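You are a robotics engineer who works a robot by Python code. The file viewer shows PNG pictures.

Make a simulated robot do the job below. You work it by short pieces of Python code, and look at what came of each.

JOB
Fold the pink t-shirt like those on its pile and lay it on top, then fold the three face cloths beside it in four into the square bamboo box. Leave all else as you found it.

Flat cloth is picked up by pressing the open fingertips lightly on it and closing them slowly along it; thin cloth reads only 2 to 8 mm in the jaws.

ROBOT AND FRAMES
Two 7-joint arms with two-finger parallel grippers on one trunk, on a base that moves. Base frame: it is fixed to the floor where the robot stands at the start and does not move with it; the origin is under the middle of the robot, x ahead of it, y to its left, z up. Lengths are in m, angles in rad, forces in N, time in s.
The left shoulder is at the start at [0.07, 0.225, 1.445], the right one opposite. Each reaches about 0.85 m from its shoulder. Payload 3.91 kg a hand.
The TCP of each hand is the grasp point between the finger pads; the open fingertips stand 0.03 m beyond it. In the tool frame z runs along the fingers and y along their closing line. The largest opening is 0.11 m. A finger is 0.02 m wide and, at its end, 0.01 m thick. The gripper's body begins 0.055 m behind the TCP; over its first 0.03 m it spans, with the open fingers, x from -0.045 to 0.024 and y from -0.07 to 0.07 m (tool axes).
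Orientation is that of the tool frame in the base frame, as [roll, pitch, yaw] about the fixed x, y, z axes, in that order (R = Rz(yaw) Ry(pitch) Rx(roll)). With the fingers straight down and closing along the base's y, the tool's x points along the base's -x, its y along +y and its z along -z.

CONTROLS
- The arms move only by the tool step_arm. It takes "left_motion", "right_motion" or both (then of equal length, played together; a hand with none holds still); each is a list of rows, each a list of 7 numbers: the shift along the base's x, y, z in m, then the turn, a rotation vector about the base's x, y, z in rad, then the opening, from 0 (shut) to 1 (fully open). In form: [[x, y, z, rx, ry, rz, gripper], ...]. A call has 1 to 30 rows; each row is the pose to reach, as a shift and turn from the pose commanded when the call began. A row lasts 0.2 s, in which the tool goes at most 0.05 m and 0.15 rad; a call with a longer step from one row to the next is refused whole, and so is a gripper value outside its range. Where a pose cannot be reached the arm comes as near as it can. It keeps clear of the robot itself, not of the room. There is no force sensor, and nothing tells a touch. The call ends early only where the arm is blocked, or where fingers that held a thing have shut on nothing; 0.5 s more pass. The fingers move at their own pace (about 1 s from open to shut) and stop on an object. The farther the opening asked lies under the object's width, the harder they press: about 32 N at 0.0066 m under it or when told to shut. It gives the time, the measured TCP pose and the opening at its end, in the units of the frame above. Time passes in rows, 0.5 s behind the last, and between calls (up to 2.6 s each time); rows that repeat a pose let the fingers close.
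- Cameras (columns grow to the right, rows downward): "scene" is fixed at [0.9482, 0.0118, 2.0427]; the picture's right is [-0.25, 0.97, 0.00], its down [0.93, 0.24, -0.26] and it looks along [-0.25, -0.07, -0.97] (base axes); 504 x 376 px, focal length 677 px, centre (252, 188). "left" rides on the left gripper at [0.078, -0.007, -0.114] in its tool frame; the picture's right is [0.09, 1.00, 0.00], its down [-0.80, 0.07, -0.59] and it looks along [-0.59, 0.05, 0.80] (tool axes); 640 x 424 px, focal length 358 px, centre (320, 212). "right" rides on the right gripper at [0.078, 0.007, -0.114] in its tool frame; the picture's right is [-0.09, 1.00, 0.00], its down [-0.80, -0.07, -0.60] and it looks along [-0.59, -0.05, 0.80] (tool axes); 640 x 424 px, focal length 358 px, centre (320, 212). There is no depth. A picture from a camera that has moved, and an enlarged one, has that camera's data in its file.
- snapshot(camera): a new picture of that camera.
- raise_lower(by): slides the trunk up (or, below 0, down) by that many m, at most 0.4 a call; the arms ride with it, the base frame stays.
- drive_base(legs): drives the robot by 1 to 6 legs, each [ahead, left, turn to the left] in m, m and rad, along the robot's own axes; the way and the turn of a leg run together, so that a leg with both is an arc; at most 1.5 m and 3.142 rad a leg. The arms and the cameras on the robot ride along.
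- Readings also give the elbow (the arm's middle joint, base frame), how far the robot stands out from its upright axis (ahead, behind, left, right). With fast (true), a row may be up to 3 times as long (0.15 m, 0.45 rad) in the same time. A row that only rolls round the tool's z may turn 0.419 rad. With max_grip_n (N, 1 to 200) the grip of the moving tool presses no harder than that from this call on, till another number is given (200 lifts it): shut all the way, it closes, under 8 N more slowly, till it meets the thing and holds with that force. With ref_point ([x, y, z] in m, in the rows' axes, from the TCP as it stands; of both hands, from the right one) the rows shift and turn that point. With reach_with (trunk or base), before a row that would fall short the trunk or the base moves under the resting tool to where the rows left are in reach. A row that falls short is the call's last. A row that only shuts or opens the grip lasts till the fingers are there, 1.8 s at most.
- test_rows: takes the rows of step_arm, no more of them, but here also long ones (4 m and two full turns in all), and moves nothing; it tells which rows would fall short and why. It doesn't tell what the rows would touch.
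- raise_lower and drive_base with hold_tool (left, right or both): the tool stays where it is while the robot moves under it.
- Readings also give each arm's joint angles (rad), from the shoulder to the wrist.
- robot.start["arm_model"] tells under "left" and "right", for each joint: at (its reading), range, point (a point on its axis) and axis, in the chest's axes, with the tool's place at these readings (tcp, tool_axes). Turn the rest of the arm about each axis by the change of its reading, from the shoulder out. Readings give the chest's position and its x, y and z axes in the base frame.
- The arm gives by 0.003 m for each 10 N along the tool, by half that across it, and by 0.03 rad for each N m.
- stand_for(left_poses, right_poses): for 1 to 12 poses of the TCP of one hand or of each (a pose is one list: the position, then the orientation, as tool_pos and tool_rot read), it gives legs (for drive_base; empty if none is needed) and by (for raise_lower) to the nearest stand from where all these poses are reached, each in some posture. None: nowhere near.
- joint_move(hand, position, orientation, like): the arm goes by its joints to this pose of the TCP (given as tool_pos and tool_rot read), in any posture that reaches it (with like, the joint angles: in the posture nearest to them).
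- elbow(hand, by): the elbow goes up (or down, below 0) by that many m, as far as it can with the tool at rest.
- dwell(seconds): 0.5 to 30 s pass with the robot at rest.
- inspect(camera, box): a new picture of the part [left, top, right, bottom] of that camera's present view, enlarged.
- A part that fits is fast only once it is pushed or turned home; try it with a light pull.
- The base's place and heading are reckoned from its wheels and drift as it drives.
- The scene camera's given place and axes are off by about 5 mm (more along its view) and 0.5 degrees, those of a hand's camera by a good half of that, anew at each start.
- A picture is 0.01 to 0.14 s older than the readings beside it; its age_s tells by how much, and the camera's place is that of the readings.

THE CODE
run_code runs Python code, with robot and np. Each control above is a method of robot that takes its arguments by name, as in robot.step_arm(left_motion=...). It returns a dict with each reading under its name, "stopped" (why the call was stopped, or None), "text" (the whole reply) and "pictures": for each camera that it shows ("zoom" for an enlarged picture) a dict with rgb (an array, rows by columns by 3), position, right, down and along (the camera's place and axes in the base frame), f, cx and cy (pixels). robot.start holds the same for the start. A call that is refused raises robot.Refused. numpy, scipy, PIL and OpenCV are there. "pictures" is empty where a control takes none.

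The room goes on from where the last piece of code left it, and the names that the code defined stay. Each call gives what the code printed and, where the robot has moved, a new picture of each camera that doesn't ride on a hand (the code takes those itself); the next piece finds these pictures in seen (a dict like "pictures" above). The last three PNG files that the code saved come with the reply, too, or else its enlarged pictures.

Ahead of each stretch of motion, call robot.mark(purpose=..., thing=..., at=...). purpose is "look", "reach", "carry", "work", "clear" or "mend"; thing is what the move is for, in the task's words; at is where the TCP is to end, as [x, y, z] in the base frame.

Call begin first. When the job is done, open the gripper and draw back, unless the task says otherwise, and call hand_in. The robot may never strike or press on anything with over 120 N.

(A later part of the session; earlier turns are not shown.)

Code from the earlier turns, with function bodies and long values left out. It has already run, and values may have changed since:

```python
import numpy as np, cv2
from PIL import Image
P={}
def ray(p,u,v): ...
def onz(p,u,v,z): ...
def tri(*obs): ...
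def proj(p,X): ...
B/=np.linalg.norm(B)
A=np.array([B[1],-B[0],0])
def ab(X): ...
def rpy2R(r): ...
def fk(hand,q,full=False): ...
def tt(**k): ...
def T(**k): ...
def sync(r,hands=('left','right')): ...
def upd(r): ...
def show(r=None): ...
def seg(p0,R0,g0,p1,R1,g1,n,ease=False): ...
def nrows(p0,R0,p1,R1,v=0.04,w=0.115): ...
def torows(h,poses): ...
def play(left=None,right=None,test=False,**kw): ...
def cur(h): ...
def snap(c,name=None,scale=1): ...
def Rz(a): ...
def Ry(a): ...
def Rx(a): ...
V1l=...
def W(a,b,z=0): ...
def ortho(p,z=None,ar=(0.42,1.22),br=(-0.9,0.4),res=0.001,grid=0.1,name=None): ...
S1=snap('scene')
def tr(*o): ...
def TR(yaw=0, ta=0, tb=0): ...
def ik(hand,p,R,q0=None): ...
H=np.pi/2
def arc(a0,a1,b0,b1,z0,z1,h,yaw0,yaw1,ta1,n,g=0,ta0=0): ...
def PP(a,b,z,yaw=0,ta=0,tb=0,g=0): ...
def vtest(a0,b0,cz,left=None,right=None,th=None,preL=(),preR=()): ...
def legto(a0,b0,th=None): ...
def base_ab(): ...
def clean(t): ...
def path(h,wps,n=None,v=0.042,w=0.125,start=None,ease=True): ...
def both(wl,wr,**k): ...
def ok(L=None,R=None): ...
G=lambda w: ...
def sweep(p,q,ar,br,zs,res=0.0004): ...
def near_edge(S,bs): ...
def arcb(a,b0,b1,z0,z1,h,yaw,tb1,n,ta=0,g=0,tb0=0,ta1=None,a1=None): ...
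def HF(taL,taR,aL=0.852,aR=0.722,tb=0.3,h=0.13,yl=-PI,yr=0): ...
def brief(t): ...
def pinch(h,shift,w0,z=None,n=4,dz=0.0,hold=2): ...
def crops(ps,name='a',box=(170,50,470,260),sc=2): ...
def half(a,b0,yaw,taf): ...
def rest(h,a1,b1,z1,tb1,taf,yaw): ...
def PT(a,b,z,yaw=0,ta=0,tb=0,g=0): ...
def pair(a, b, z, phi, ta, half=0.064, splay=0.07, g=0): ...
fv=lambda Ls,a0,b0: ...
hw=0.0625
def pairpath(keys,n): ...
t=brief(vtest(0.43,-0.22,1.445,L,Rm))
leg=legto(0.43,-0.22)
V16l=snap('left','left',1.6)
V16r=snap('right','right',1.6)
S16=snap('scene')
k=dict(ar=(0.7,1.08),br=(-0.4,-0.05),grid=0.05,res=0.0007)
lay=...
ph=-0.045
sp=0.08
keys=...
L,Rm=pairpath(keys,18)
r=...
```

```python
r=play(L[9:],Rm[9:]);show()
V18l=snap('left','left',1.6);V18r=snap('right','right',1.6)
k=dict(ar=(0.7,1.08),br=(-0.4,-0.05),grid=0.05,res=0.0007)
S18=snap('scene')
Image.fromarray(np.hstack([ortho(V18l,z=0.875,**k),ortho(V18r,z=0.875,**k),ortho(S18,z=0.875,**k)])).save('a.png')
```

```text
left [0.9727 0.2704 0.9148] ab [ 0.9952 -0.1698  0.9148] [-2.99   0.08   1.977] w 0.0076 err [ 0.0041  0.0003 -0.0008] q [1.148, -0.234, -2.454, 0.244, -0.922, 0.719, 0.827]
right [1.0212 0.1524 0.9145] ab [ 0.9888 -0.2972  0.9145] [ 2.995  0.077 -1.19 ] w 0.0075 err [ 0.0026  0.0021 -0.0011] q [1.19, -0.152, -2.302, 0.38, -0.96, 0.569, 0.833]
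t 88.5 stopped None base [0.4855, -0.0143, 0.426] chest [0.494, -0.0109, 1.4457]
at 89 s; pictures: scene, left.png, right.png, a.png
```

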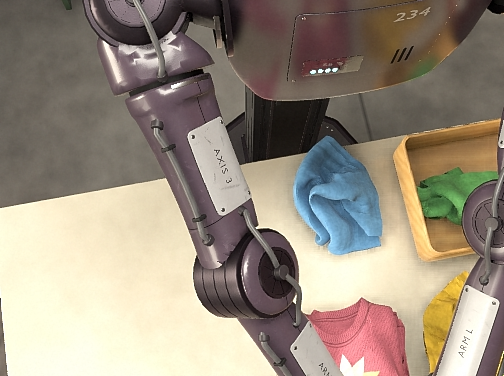

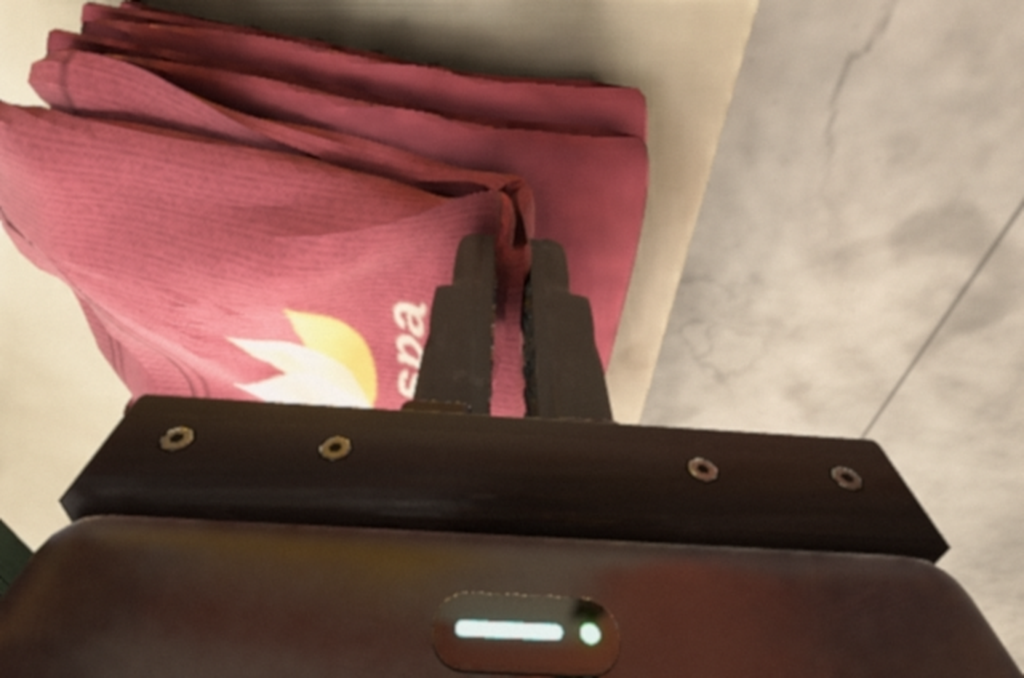

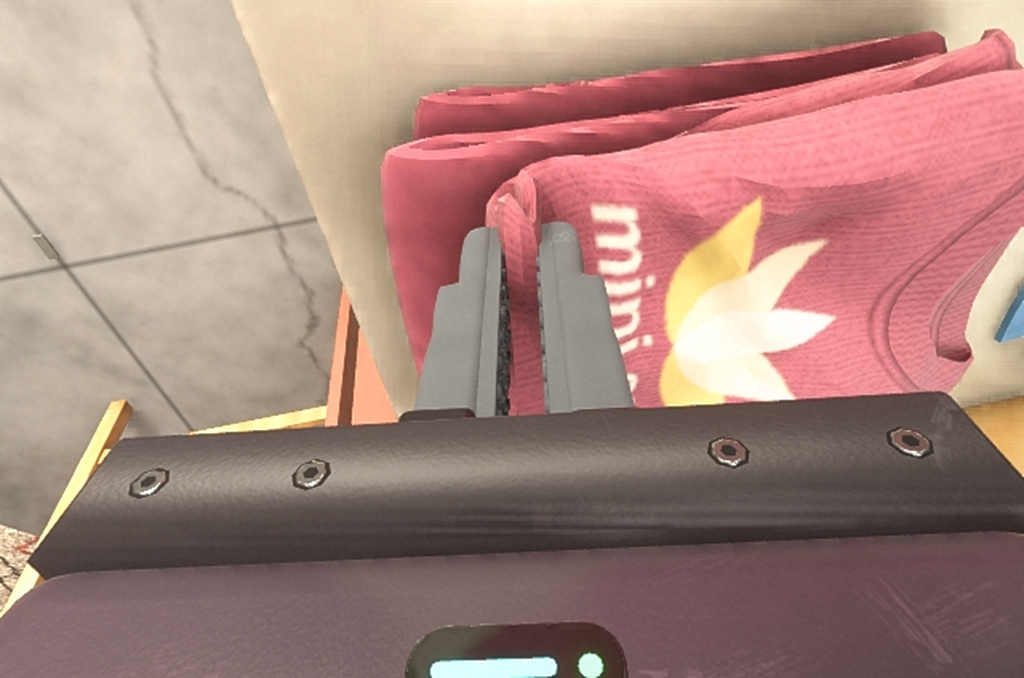

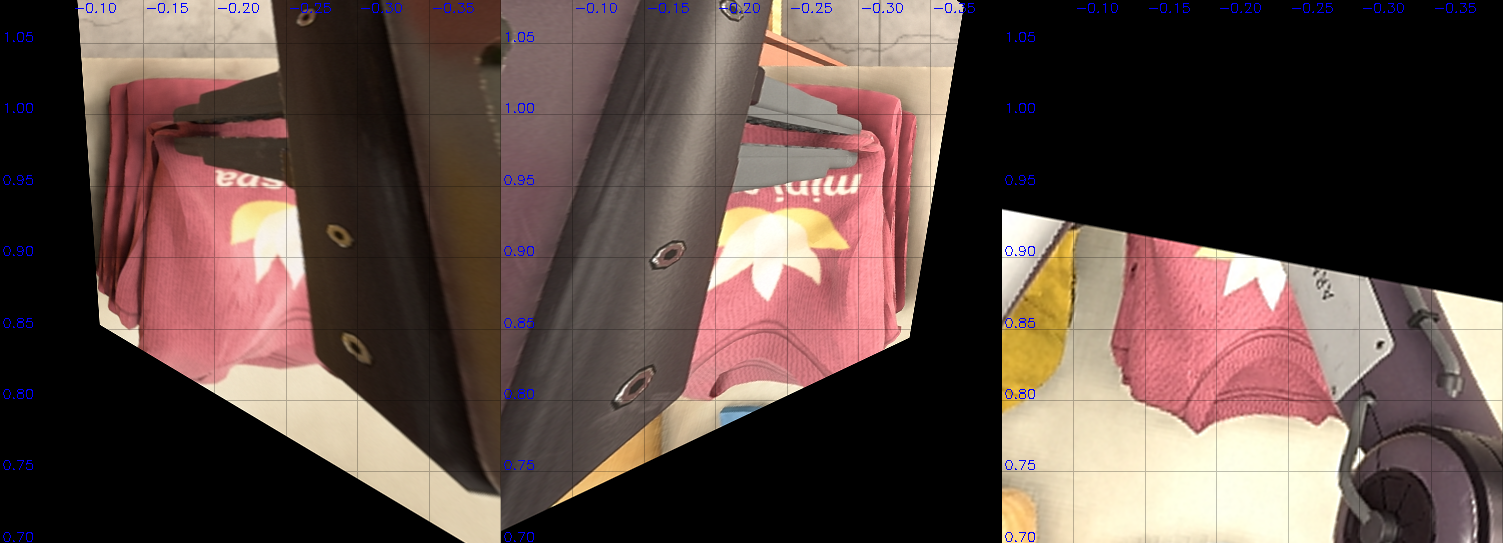

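```python
ks=[(0.988,0.885,-0.10,0.018),(0.994,0.885,-0.05,0.03),(1.003,0.885,0.0,0.036),(1.015,0.884,0.06,0.036),(1.028,0.885,0.12,0.036),(1.040,0.890,0.18,0.036),(1.045,0.91,0.22,0.04),(1.03,0.945,0.25,0.05),(1.0,0.975,0.27,0.06)]
o=[pair(a,-0.234,z,ph,ta,hw+(0.03 if i==8 else 0.012 if i==7 else 0),sp,G(w)) for i,(a,z,ta,w) in enumerate(ks)]
L=[p[0] for p in o];Rm=[p[1] for p in o]
if ok(L,Rm):
    robot.mark(purpose='clear',thing='folded pink t-shirt',at=Rm[-1][0].tolist())
    r=play(L,Rm);show()
    V19l=snap('left','left',1.6);V19r=snap('right','right',1.6);S19=snap('scene')
    Image.fromarray(np.hstack([ortho(V19l,z=0.875,**k),ortho(V19r,z=0.875,**k),ortho(S19,z=0.875,**k)])).save('a.png')
```

```text
left [0.96   0.2989 1.0044] ab [ 0.9959 -0.1386  1.0044] [2.869 0.075 1.944] w 0.0598 err [-0.0005  0.      0.0006] q [1.422, 0.414, -1.977, 1.391, -0.86, -0.232, 0.922]
right [1.0349 0.1241 1.003 ] ab [ 0.9891 -0.3287  1.003 ] [-2.869  0.075 -1.157] w 0.0604 err [ 0.0013  0.0004 -0.0008] q [1.473, 0.401, -2.065, 1.415, -0.826, -0.211, 1.028]
t 91.8 stopped None base [0.4855, -0.0143, 0.426] chest [0.4944, -0.0107, 1.4452]
at 92 s; pictures: scene, left.png, right.png, a.png
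```

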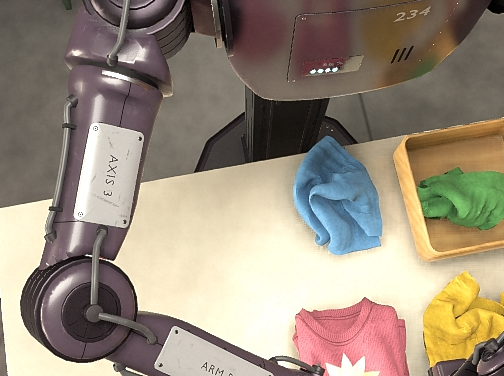

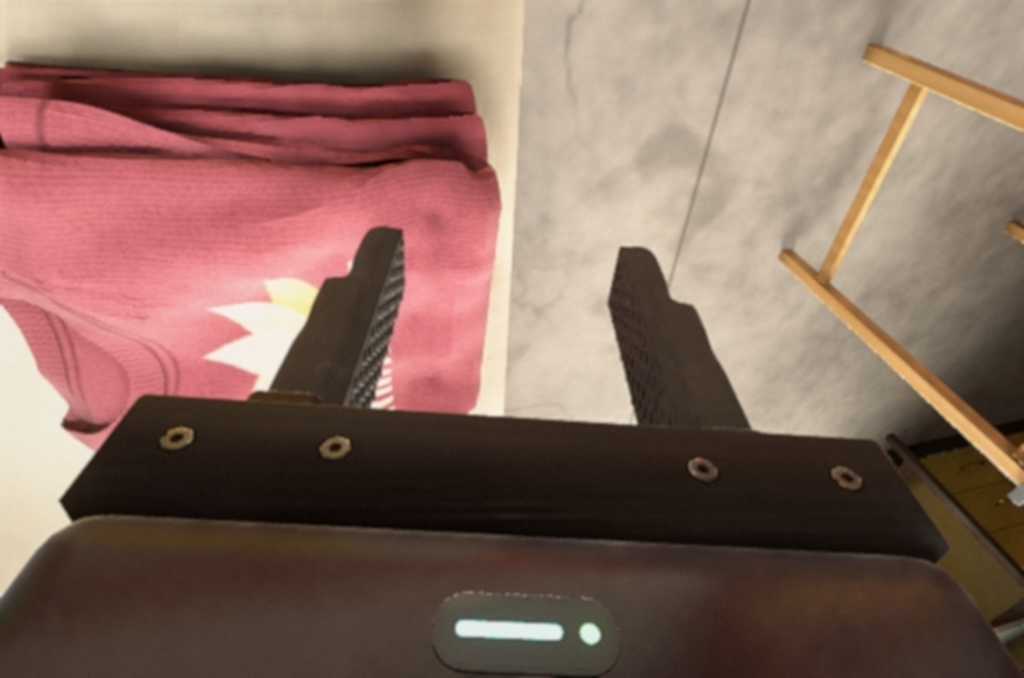

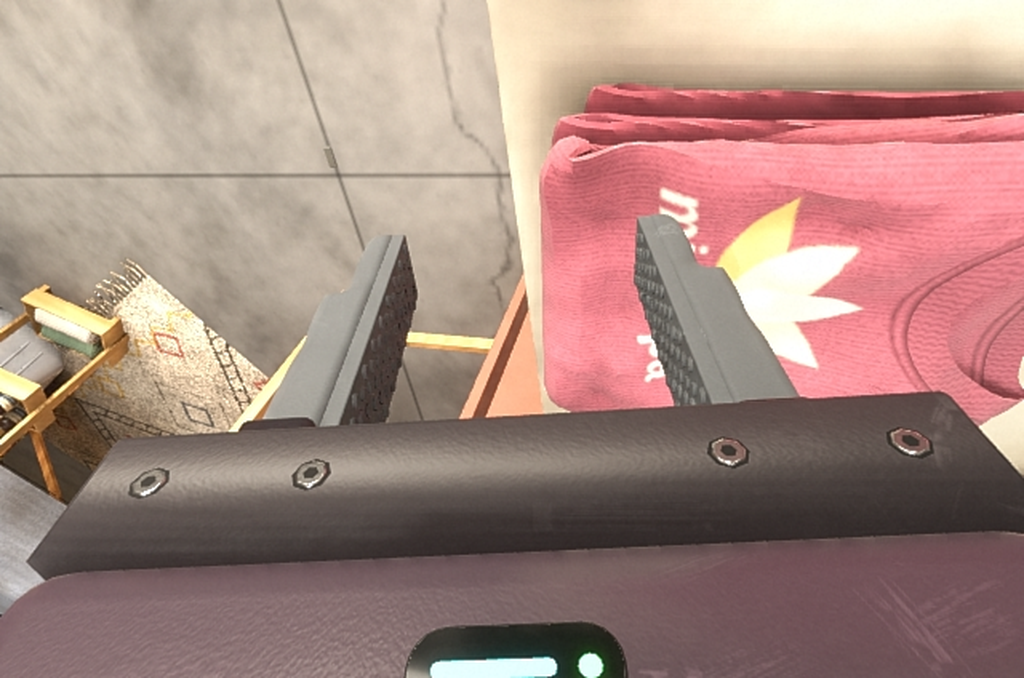

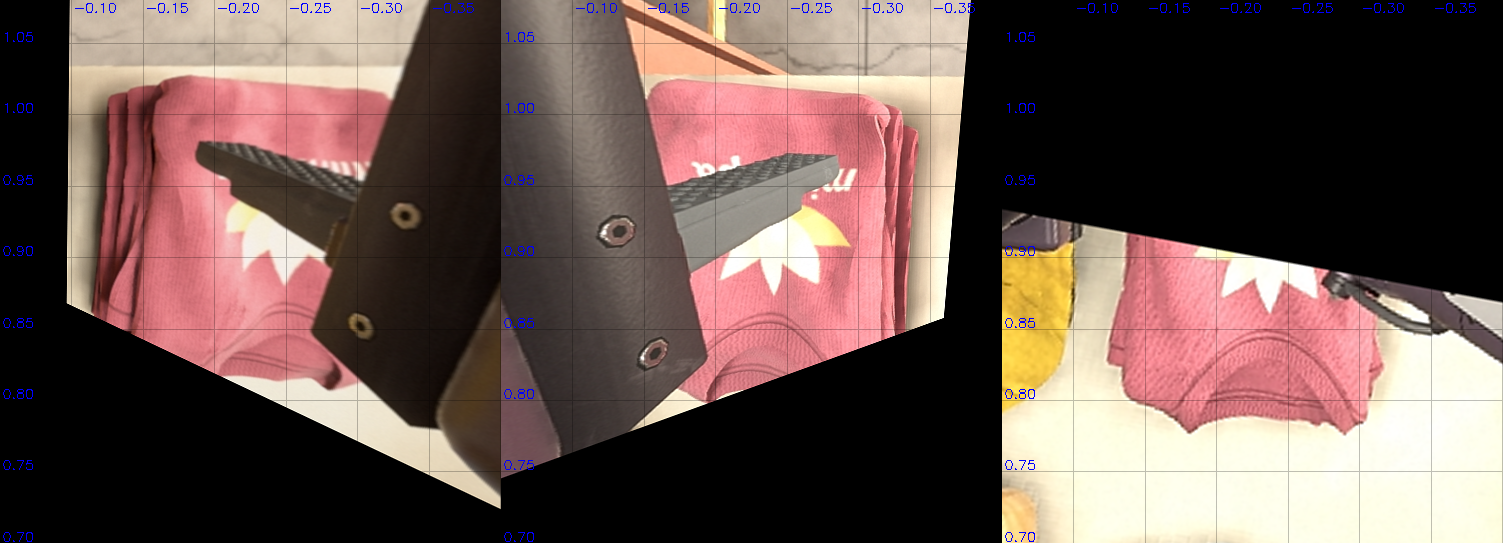

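```python
zg=robot.inspect(camera='scene',box=[404,150,504,245])['pictures']['zoom']
zb=robot.inspect(camera='scene',box=[270,128,410,262])['pictures']['zoom']
zy=robot.inspect(camera='scene',box=[404,262,504,376])['pictures']['zoom']
for n,z in(('g',zg),('b',zb),('y',zy)): Image.fromarray(z['rgb']).resize((1008,752),Image.LANCZOS).save(n+'.png')
```

```text
at 92 s; pictures: g.png, b.png, y.png
```

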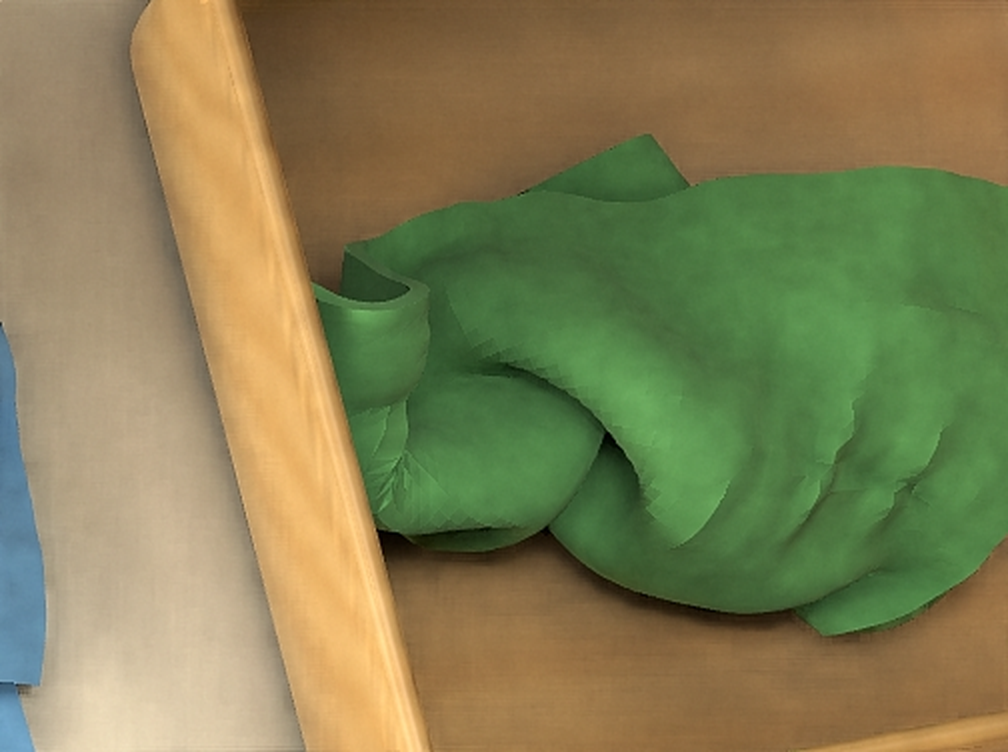

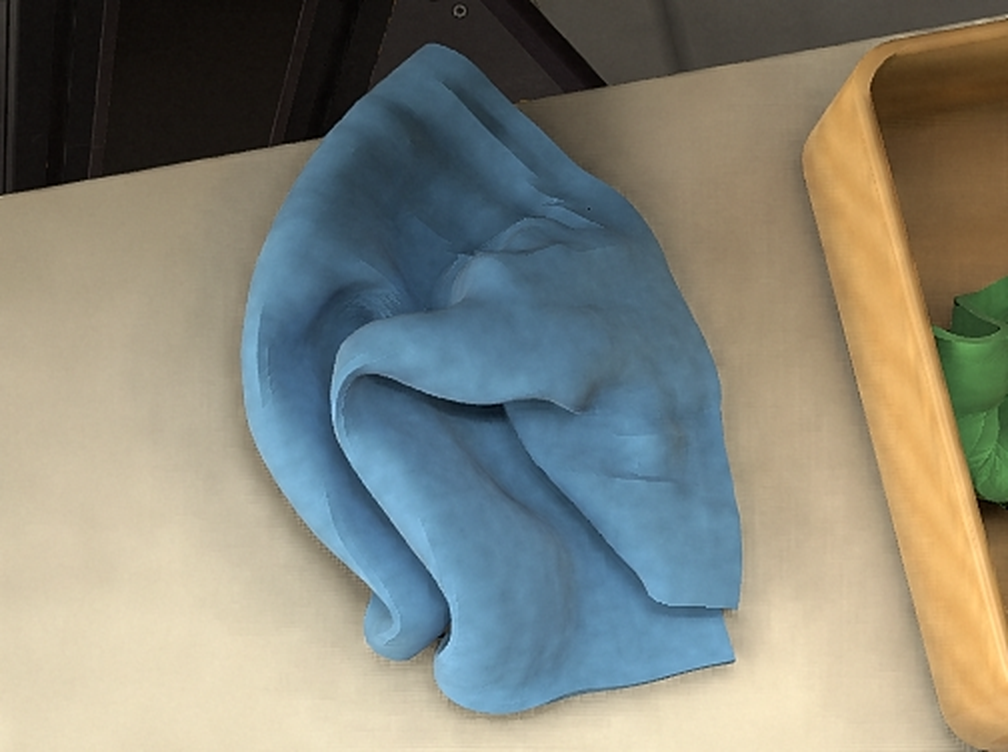

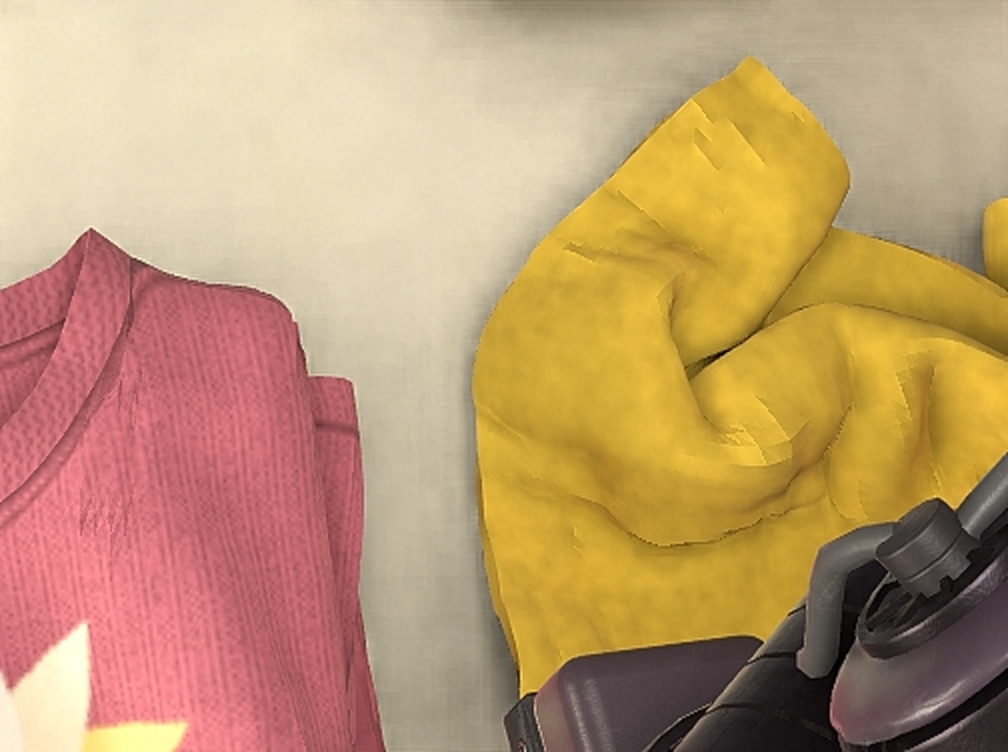

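```python
leg=legto(0.28,-0.40);print(leg)
robot.mark(purpose='reach',thing='green face cloth',at=W(0.60,0.10,0.98).tolist())
r=robot.drive_base(legs=[leg]);upd(r);sync(r);show();print(base_ab())
V20l=snap('left','left',1.6);V20r=snap('right','right',1.6)
Lw=path('left',[PP(0.72,-0.12,1.02,-H*0.8,0.15,g=0.5),PP(0.62,0.09,0.99,-H*0.6,0,g=G(0.045))])
print(brief(play(Lw,None,test=True)))
```

```text
[-0.15185802256511666, -0.18128677674987803, 0.014141915023280605]
left [0.8931 0.0689 1.0055] ab [ 0.8373 -0.3182  1.0055] [2.869 0.075 1.953] w 0.0598 err [0. 0. 0.] q [1.422, 0.415, -1.977, 1.393, -0.862, -0.234, 0.922]
right [ 0.9701 -0.1054  1.0038] ab [ 0.8327 -0.5087  1.0038] [-2.869  0.077 -1.148] w 0.0604 err [0. 0. 0.] q [1.473, 0.401, -2.065, 1.417, -0.826, -0.211, 1.028]
t 94.2 stopped None base [0.4249, -0.2454, 0.437] chest [0.4303, -0.2454, 1.4453]
[ 0.2798 -0.403  -0.0031]
OK
at 94 s; pictures: scene, left.png, right.png
```

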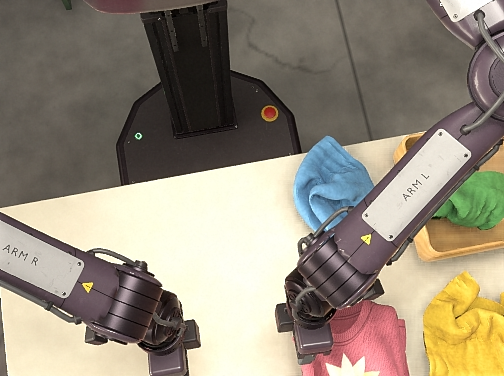

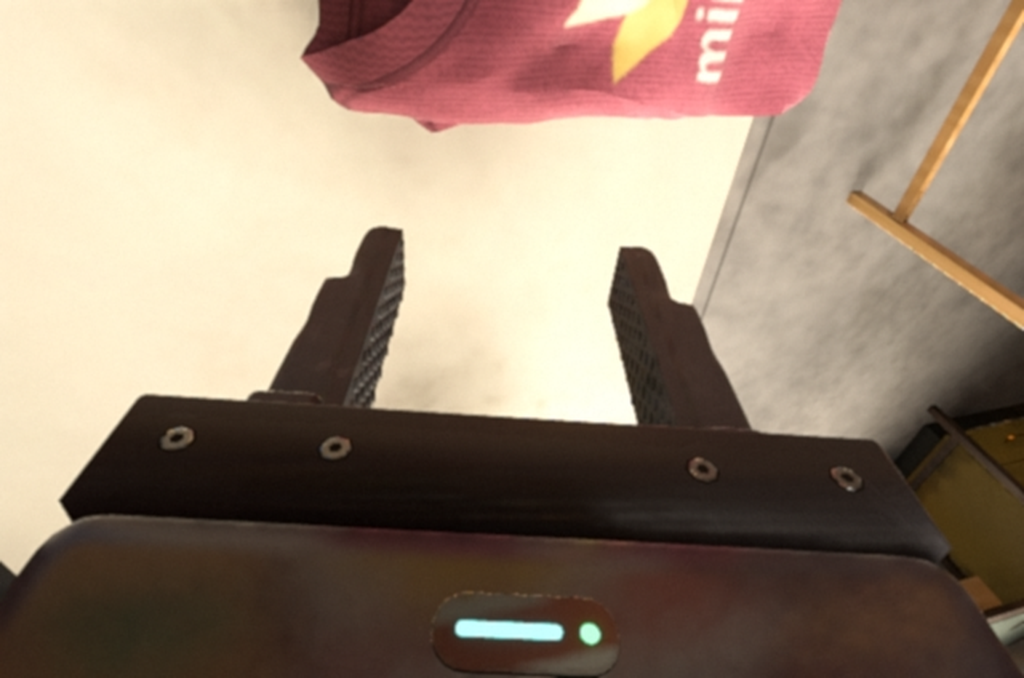

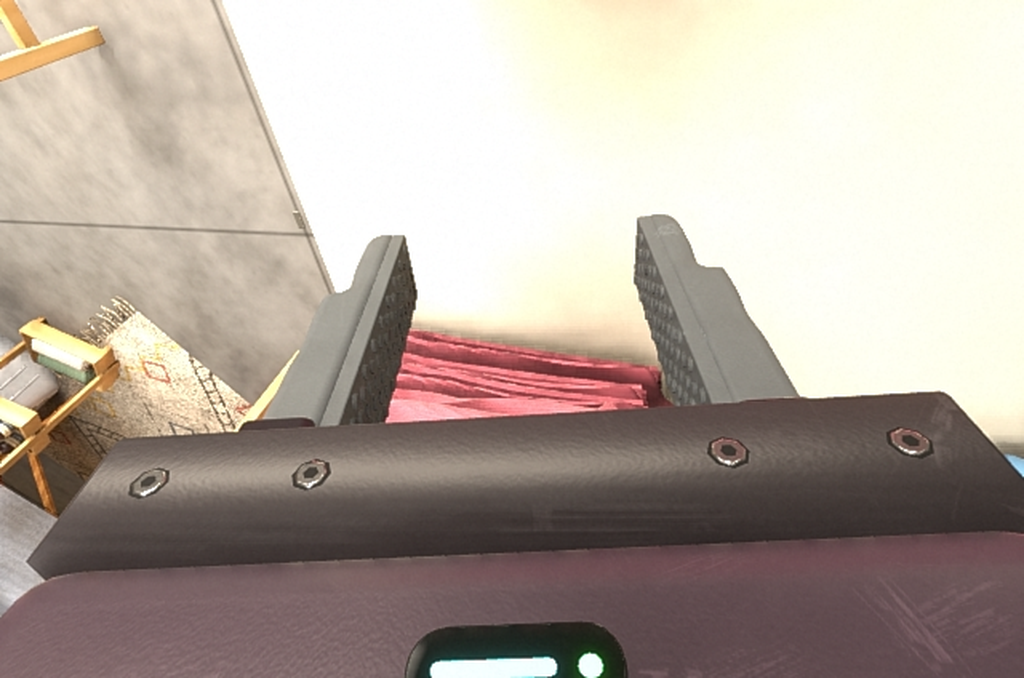

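```python
L,Rm=both([PP(0.72,-0.10,1.01,-H,0.12,g=0.5),PP(0.60,0.125,0.975,-H,0,g=G(0.045))],[PP(0.68,-0.70,0.99,H,0.0,0.1,g=G(0.045))])
if ok(L,Rm):
    r=play(L,Rm);show()
    V21l=snap('left','left',1.6);S21=snap('scene')
    k=dict(ar=(0.45,0.8),br=(-0.12,0.23),grid=0.05,res=0.0006)
    Image.fromarray(np.hstack([ortho(V21l,z=0.83,**k),ortho(P['left'],z=0.83,**k)])).save('a.png')
```

```text
left [0.4916 0.3704 0.9748] ab [0.6026 0.1256 0.9748] [-3.142  0.005  2.012] w 0.0449 err [ 0.002   0.0017 -0.0002] q [1.435, 1.52, -2.157, 1.567, -0.845, 0.0, 0.058]
right [ 0.9132 -0.3427  0.9912] ab [ 0.6802 -0.6991  0.9912] [-3.141  0.098 -1.133] w 0.0464 err [-0.0002  0.0009  0.0012] q [1.51, 1.051, -2.162, 1.792, -0.876, -0.087, 0.681]
t 98.2 stopped None base [0.425, -0.2453, 0.437] chest [0.4281, -0.2436, 1.445]
at 98 s; pictures: scene, left.png, a.png
```

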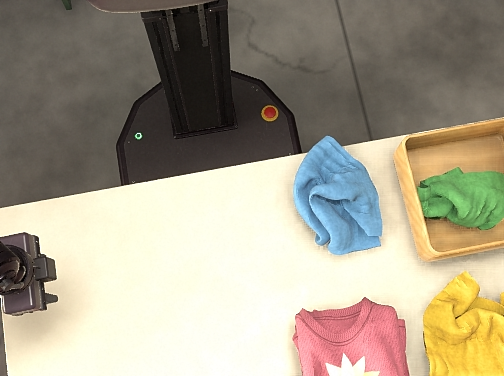

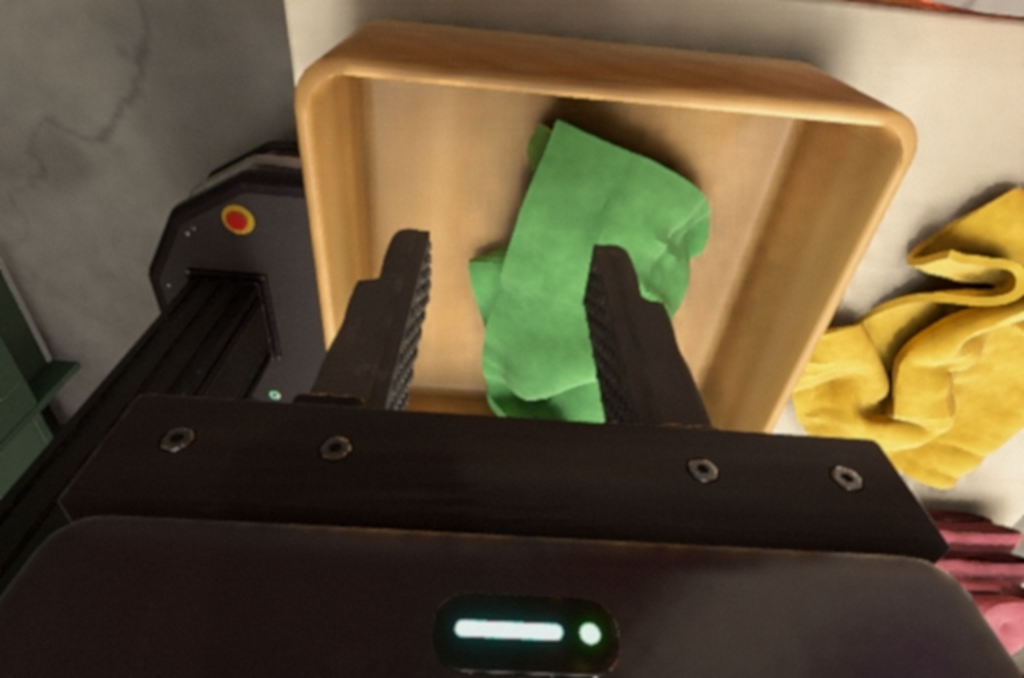

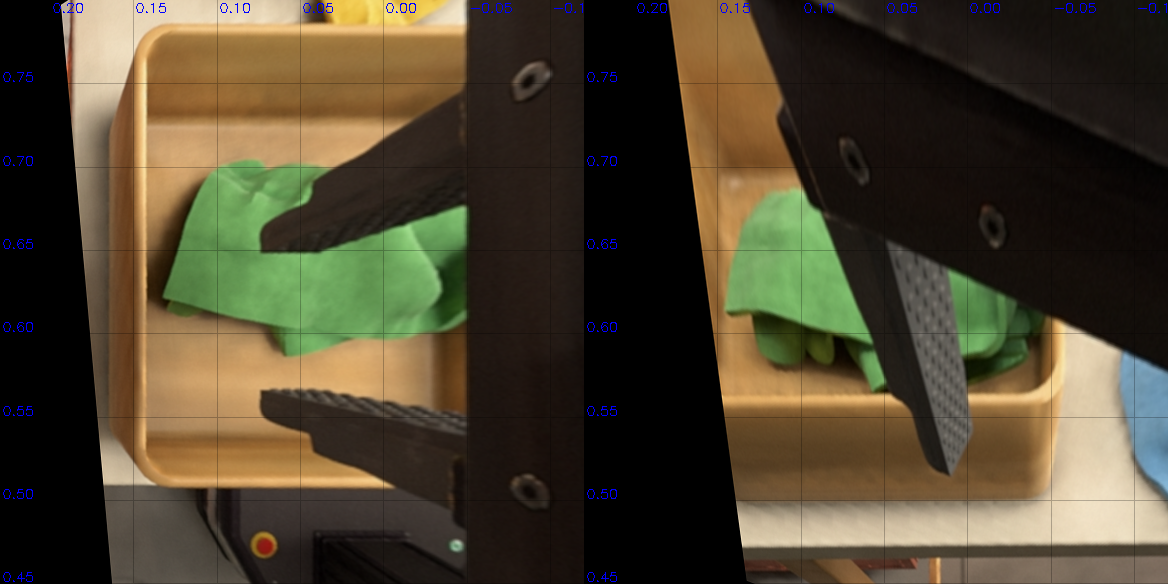

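```python
z=robot.inspect(camera='left',box=[270,50,480,200])['pictures']['zoom']
# box rim in the start frame
print('rim far-right',tr((V1l,437/1.6,88/1.6),(S1,429,258)))
for zz in(0.875,0.885):
    print(zz,'now: NL',ab(onz(V21l,298/1.6,70/1.6,zz)),'FL',ab(onz(V21l,920/1.6,118/1.6,zz)))
    print('   old: FL',ab(onz(V1l,706/1.6,113/1.6,zz)),'FR',ab(onz(V1l,432/1.6,92/1.6,zz)),'NR',ab(onz(P['left'],374,220,zz)),'scene NR',ab(onz(S1,402,134,zz)),'FR',ab(onz(S1,428,261,zz)))
print('table edge now',ab(onz(V21l,285/1.6,0,0.8)),ab(onz(V21l,296/1.6,85/1.6,0.8)))
for off in [(0.015,-0.018),(0.02,-0.02)]:
    o=dict(P['left']);o['position']=o['position']+A*off[0]+B*off[1]
    tr((o,627,209),(V21l,558/1.6,120/1.6));tr((o,500,200),(V21l,470/1.6,261/1.6))
print(ab(onz(V21l,470/1.6,261/1.6,0.81)),ab(onz(zg,651/2,134/2,0.81)))
```

```text
[ 0.7351 -0.0501  0.8796] [0.0076 0.0076]
rim far-right [ 0.7351 -0.0501  0.8796]
0.875 now: NL [0.526  0.1536 0.875 ] FL [0.7477 0.1571 0.875 ]
   old: FL [0.7439 0.1754 0.875 ] FR [ 0.7471 -0.0483  0.875 ] NR [ 0.5173 -0.0475  0.875 ] scene NR [ 0.5009 -0.0474  0.875 ] FR [ 0.7363 -0.059   0.875 ]
0.885 now: NL [0.5293 0.156  0.885 ] FL [0.7406 0.1593 0.885 ]
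   old: FL [0.7363 0.1711 0.885 ] FR [ 0.7394 -0.0469  0.885 ] NR [ 0.5094 -0.0466  0.885 ] scene NR [ 0.504  -0.0503  0.885 ] FR [ 0.7374 -0.0618  0.885 ]
table edge now [0.4998 0.1642 0.8   ] [0.4998 0.1294 0.8   ]
[0.6252 0.1295 0.8294] [0.004 0.004]
[0.5916 0.0415 0.8109] [0.0083 0.0083]
[0.6269 0.1279 0.8303] [0.0065 0.0065]
[0.5932 0.0402 0.8123] [0.0106 0.0106]
[0.5862 0.0481 0.81  ] [0.5651 0.0624 0.81  ]
at 98 s; pictures: 271_zoom.png
```

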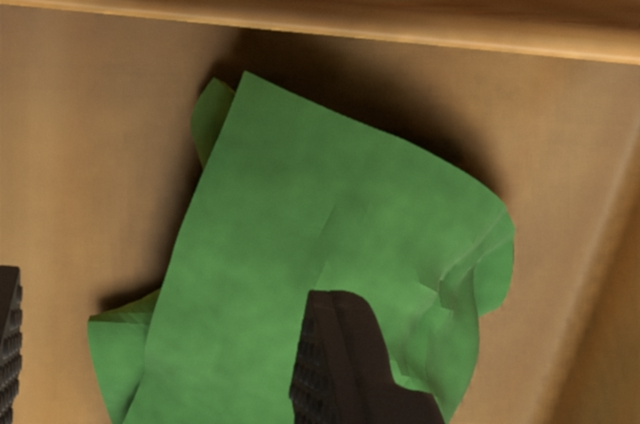

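```python
L=path('left',[PT(0.628,0.113,0.885,-H,g=G(0.04)),PT(0.630,0.112,0.858,-H,g=G(0.04))],v=0.03)
if ok(L):
    robot.mark(purpose='reach',thing='green face cloth, corner',at=PT(0.63,0.112,0.826,-H)[0].tolist())
    r=play(L);show()
    V22l=snap('left','left',1.6)
    z2=robot.inspect(camera='left',box=[215,50,425,190])['pictures']['zoom'];Image.fromarray(z2['rgb']).save('z.png')
```

```text
left [0.5238 0.3711 0.8874] ab [0.632  0.1126 0.8874] [-3.142  0.005  2.012] w 0.0418 err [ 0.0016  0.0014 -0.0006] q [1.18, 1.203, -2.183, 1.286, -0.585, 0.103, 0.195]
right [ 0.9132 -0.3427  0.9912] ab [ 0.6802 -0.6991  0.9912] [ 3.142  0.1   -1.133] w 0.0464 err [-0.0002  0.0009  0.0012] q [1.51, 1.052, -2.162, 1.794, -0.876, -0.089, 0.681]
t 99.6 stopped None base [0.425, -0.2453, 0.437] chest [0.4286, -0.2435, 1.445]
at 100 s; pictures: scene, left.png, z.png
```

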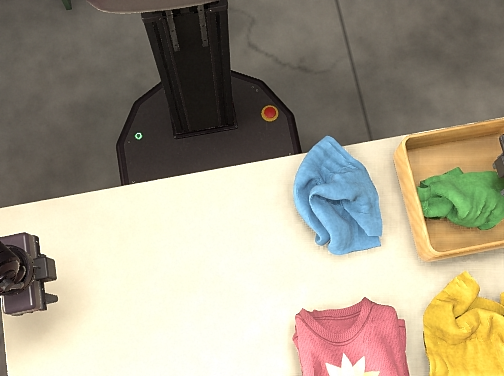

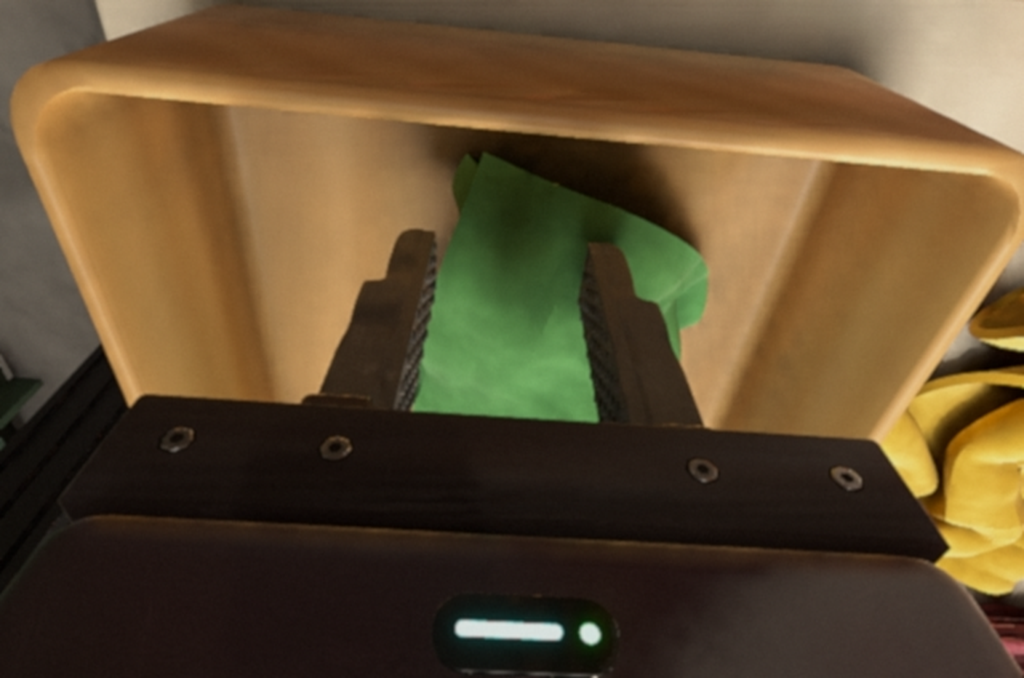

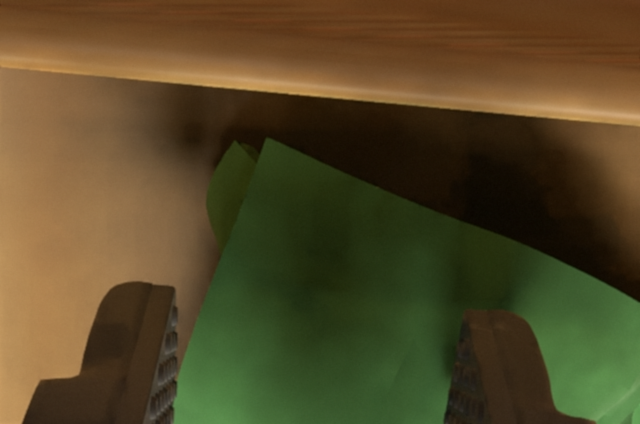

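```python
tr((z,244,71),(z2,266,138));tr((z,215,78),(z2,235,141));tr((V21l,709/1.6,210/1.6),(V22l,706/1.6,262/1.6))
tr((V21l,375/1.6,22/1.6),(V22l,220/1.6,6/1.6));tr((V21l,336/1.6,76/1.6),(V22l,72/1.6,94/1.6));tr((V21l,893/1.6,128/1.6),(V22l,1000/1.6,178/1.6))
for zz in(0.808,):
    print(ab(onz(V21l,370/1.6,82/1.6,zz)),ab(onz(V22l,228/1.6,110/1.6,zz)),ab(onz(V21l,790/1.6,122/1.6,zz)),ab(onz(V22l,818/1.6,165/1.6,zz)))
```

```text
[0.6216 0.1328 0.832 ] [0.0002 0.0002]
[0.616  0.1254 0.8139] [0.0001 0.0001]
[0.7163 0.0808 0.7902] [0.0002 0.0002]
[0.5385 0.1594 0.8006] [0.0002 0.0002]
[0.5403 0.1539 0.8804] [0.0002 0.0002]
[0.739  0.1526 0.8758] [0.0004 0.0004]
[0.5364 0.1357 0.808 ] [0.538  0.1309 0.808 ] [0.7347 0.1353 0.808 ] [0.7357 0.1303 0.808 ]
at 100 s; pictures: none, as the robot has not moved
```

```python
L=path('left',[PT(0.628,0.117,0.824,-H,g=G(0.04))],v=0.02)
r=play(L);a1=snap('left')
r=play(pinch('left',A*0.008,0.04,None,3));show();b1=snap('left')
crops([a1,b1])
```

```text
left [0.5277 0.3775 0.8535] ab [0.6382 0.1167 0.8535] [-3.14   0.     2.012] w 0.0054 err [ 0.0022  0.0007 -0.0005] q [1.068, 1.089, -2.169, 1.129, -0.511, 0.159, 0.225]
right [ 0.9132 -0.3428  0.9911] ab [ 0.6801 -0.6992  0.9911] [ 3.142  0.098 -1.133] w 0.0464 err [-0.0002  0.0008  0.0011] q [1.51, 1.052, -2.162, 1.794, -0.876, -0.089, 0.681]
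t 101.7 stopped None base [0.425, -0.2453, 0.437] chest [0.4285, -0.2435, 1.445]
at 102 s; pictures: scene, a.png
```

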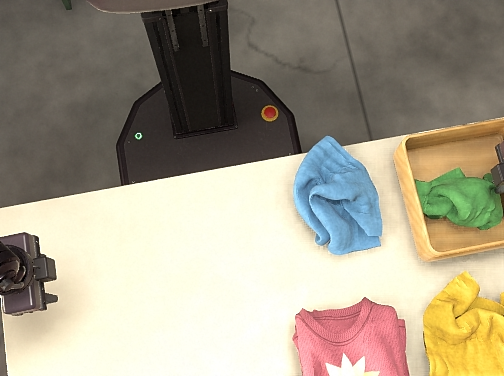

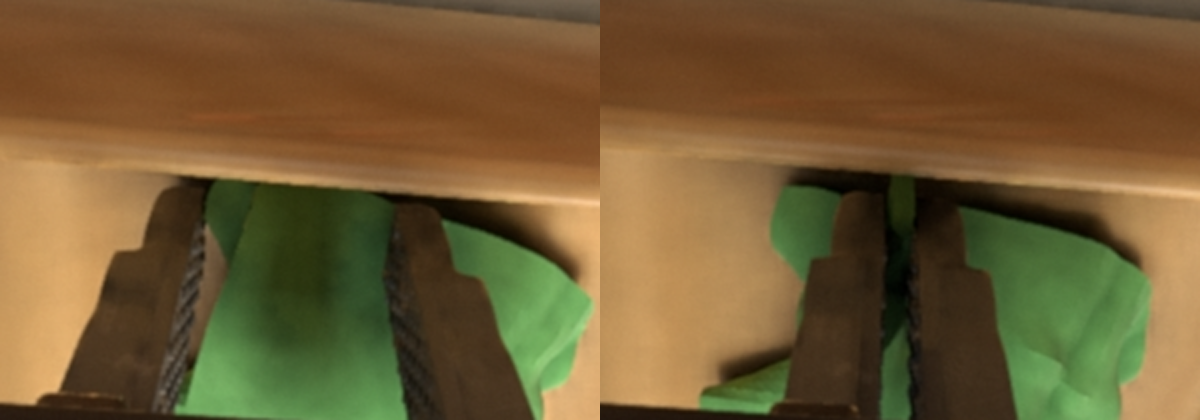

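```python
for zt,ta in[(1.22,0.6),(1.2,0.8),(1.18,0.8)]:
    L=path('left',[PT(0.638,0.095,0.90,-H,0.0),PT(0.64,0.055,1.05,-H,0.25),PT(0.65,0.02,zt-0.02,-H,ta),PT(0.68,-0.15,zt,-H,ta),PT(0.72,-0.40,zt-0.03,-H,ta)])
    t=brief(play(L,None,test=True));print(zt,ta,len(L),t)
    if t=='OK':
        robot.mark(purpose='carry',thing='green face cloth',at=L[-1][0].tolist())
        r=play(L);show()
        V23l=snap('left','left',1.6);V23r=snap('right','right',1.6);S23=snap('scene','scene',2)
        break
```

```text
1.22 0.6 23 L:14, 15, 16, 17, 18, 19, 20, 21, 22, 23 joint 4, 5 at its end  0.047
1.2 0.8 24 L:14, 15, 16, 17, 18, 19, 20, 21, 22, 23, 24 joint 4, 5 at its end  0.01
1.18 0.8 24 L:15, 16, 17, 18, 19, 20, 21, 22, 23, 24 joint 4, 5 at its end  0.049
at 102 s; pictures: scene
```

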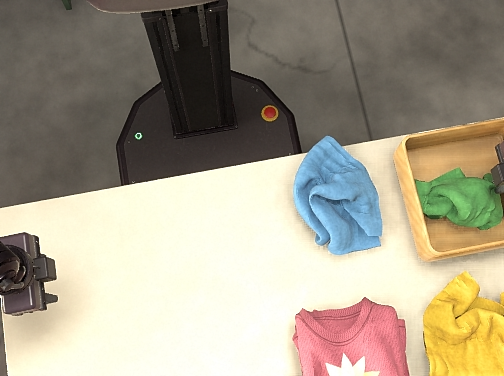

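```python
for zt,ta,am_ in[(1.22,0.4,0.75),(1.22,0.2,0.74),(1.2,0.5,0.78),(1.19,0.3,0.76)]:
    L=path('left',[PT(0.638,0.095,0.90,-H,0.0),PT(0.645,0.055,1.05,-H,0.12),PT(0.67,0.02,zt-0.02,-H,ta*0.8),PT(am_,-0.15,zt,-H,ta),PT(am_,-0.42,zt-0.04,-H,ta)])
    t=brief(play(L,None,test=True));print(zt,ta,len(L),t)
    if t=='OK':
        robot.mark(purpose='carry',thing='green face cloth',at=L[-1][0].tolist())
        r=play(L);show()
        V23l=snap('left','left',1.6);V23r=snap('right','right',1.6);S23=snap('scene','scene',2)
        break
```

```text
1.22 0.4 24 OK
left [ 0.8494 -0.0649  1.2068] ab [ 0.7408 -0.4206  1.2068] [ 2.742 -0.002  2.007] w 0.0053 err [ 0.0025  0.0005 -0.0008] q [1.979, 0.161, -1.937, 1.89, -1.222, -0.106, 1.716]
right [ 0.9137 -0.3446  0.9902] ab [ 0.6798 -0.7011  0.9902] [ 3.142  0.1   -1.133] w 0.0464 err [ 0.0003 -0.001   0.0002] q [1.508, 1.052, -2.164, 1.796, -0.876, -0.093, 0.684]
t 107.7 stopped None base [0.425, -0.2453, 0.437] chest [0.4307, -0.2463, 1.4451]
at 110 s; pictures: scene, left.png, right.png, scene.png
```

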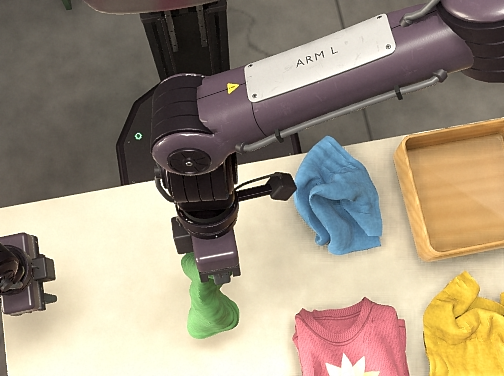

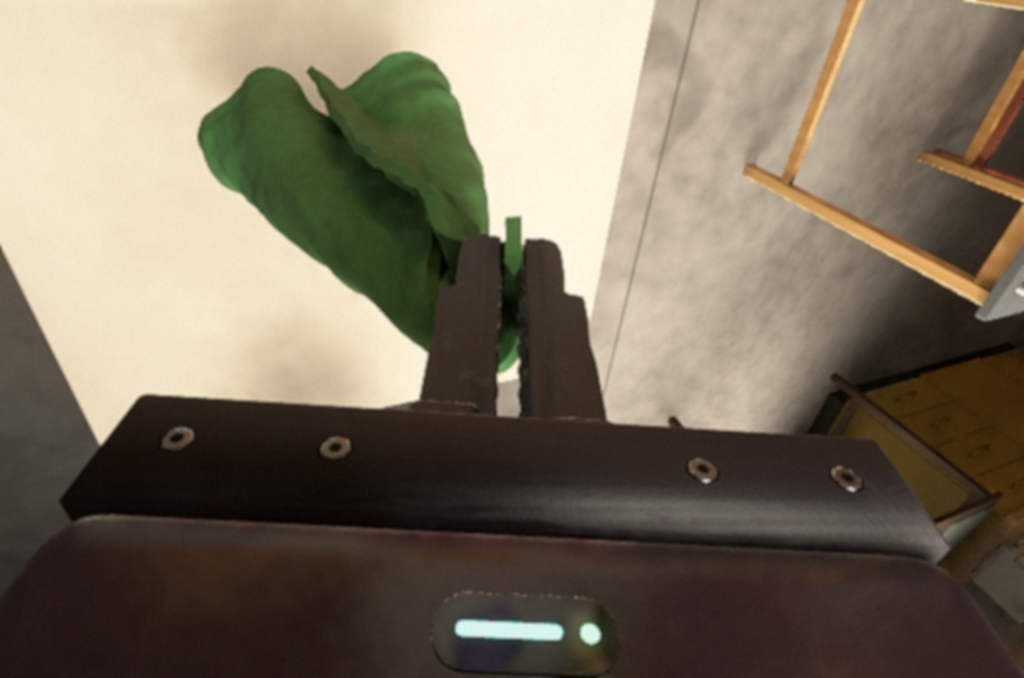

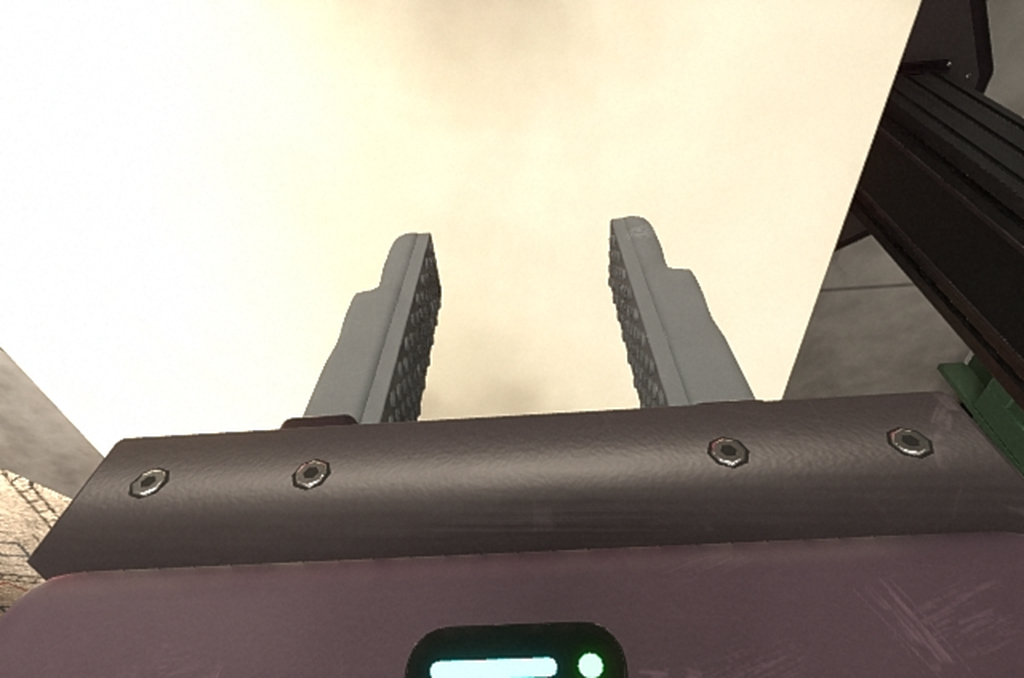

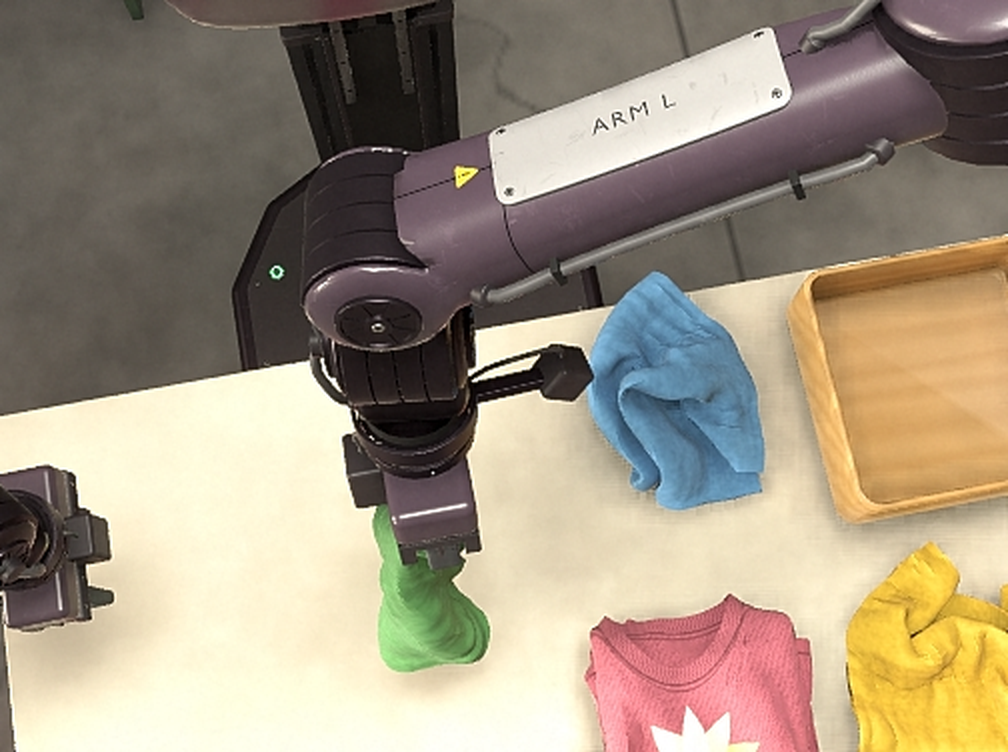

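```python
for tb,zz in[(1.2,1.0),(1.05,1.02)]:
    Rm=path('right',[PP(0.72,-0.66,zz,H,0,tb,g=G(0.06))])
    t=brief(play(None,Rm,test=True));print(tb,t)
    if t=='OK':
        robot.mark(purpose='reach',thing='green face cloth, second corner',at=Rm[-1][0].tolist())
        r=play(None,Rm);show()
        V24l=snap('left');V24r=snap('right','right',1.6);S24=snap('scene')
        z=robot.inspect(camera='left',box=[100,10,360,180])['pictures']['zoom'];Image.fromarray(z['rgb']).save('z.png')
        break
```

```text
1.2 OK
left [ 0.8492 -0.0647  1.207 ] ab [ 0.7407 -0.4204  1.207 ] [ 2.742 -0.002  2.007] w 0.0053 err [ 0.0023  0.0007 -0.0006] q [1.981, 0.162, -1.937, 1.892, -1.222, -0.106, 1.716]
right [ 0.9319 -0.2898  1.0005] ab [ 0.7196 -0.6592  1.0005] [-3.135  1.201 -1.124] w 0.0583 err [-0.0007  0.0005  0.0005] q [1.009, 1.016, -1.864, 1.222, -0.25, 1.107, 0.532]
t 115.4 stopped None base [0.425, -0.2453, 0.437] chest [0.4309, -0.2464, 1.4451]
at 115 s; pictures: scene, right.png, z.png
```

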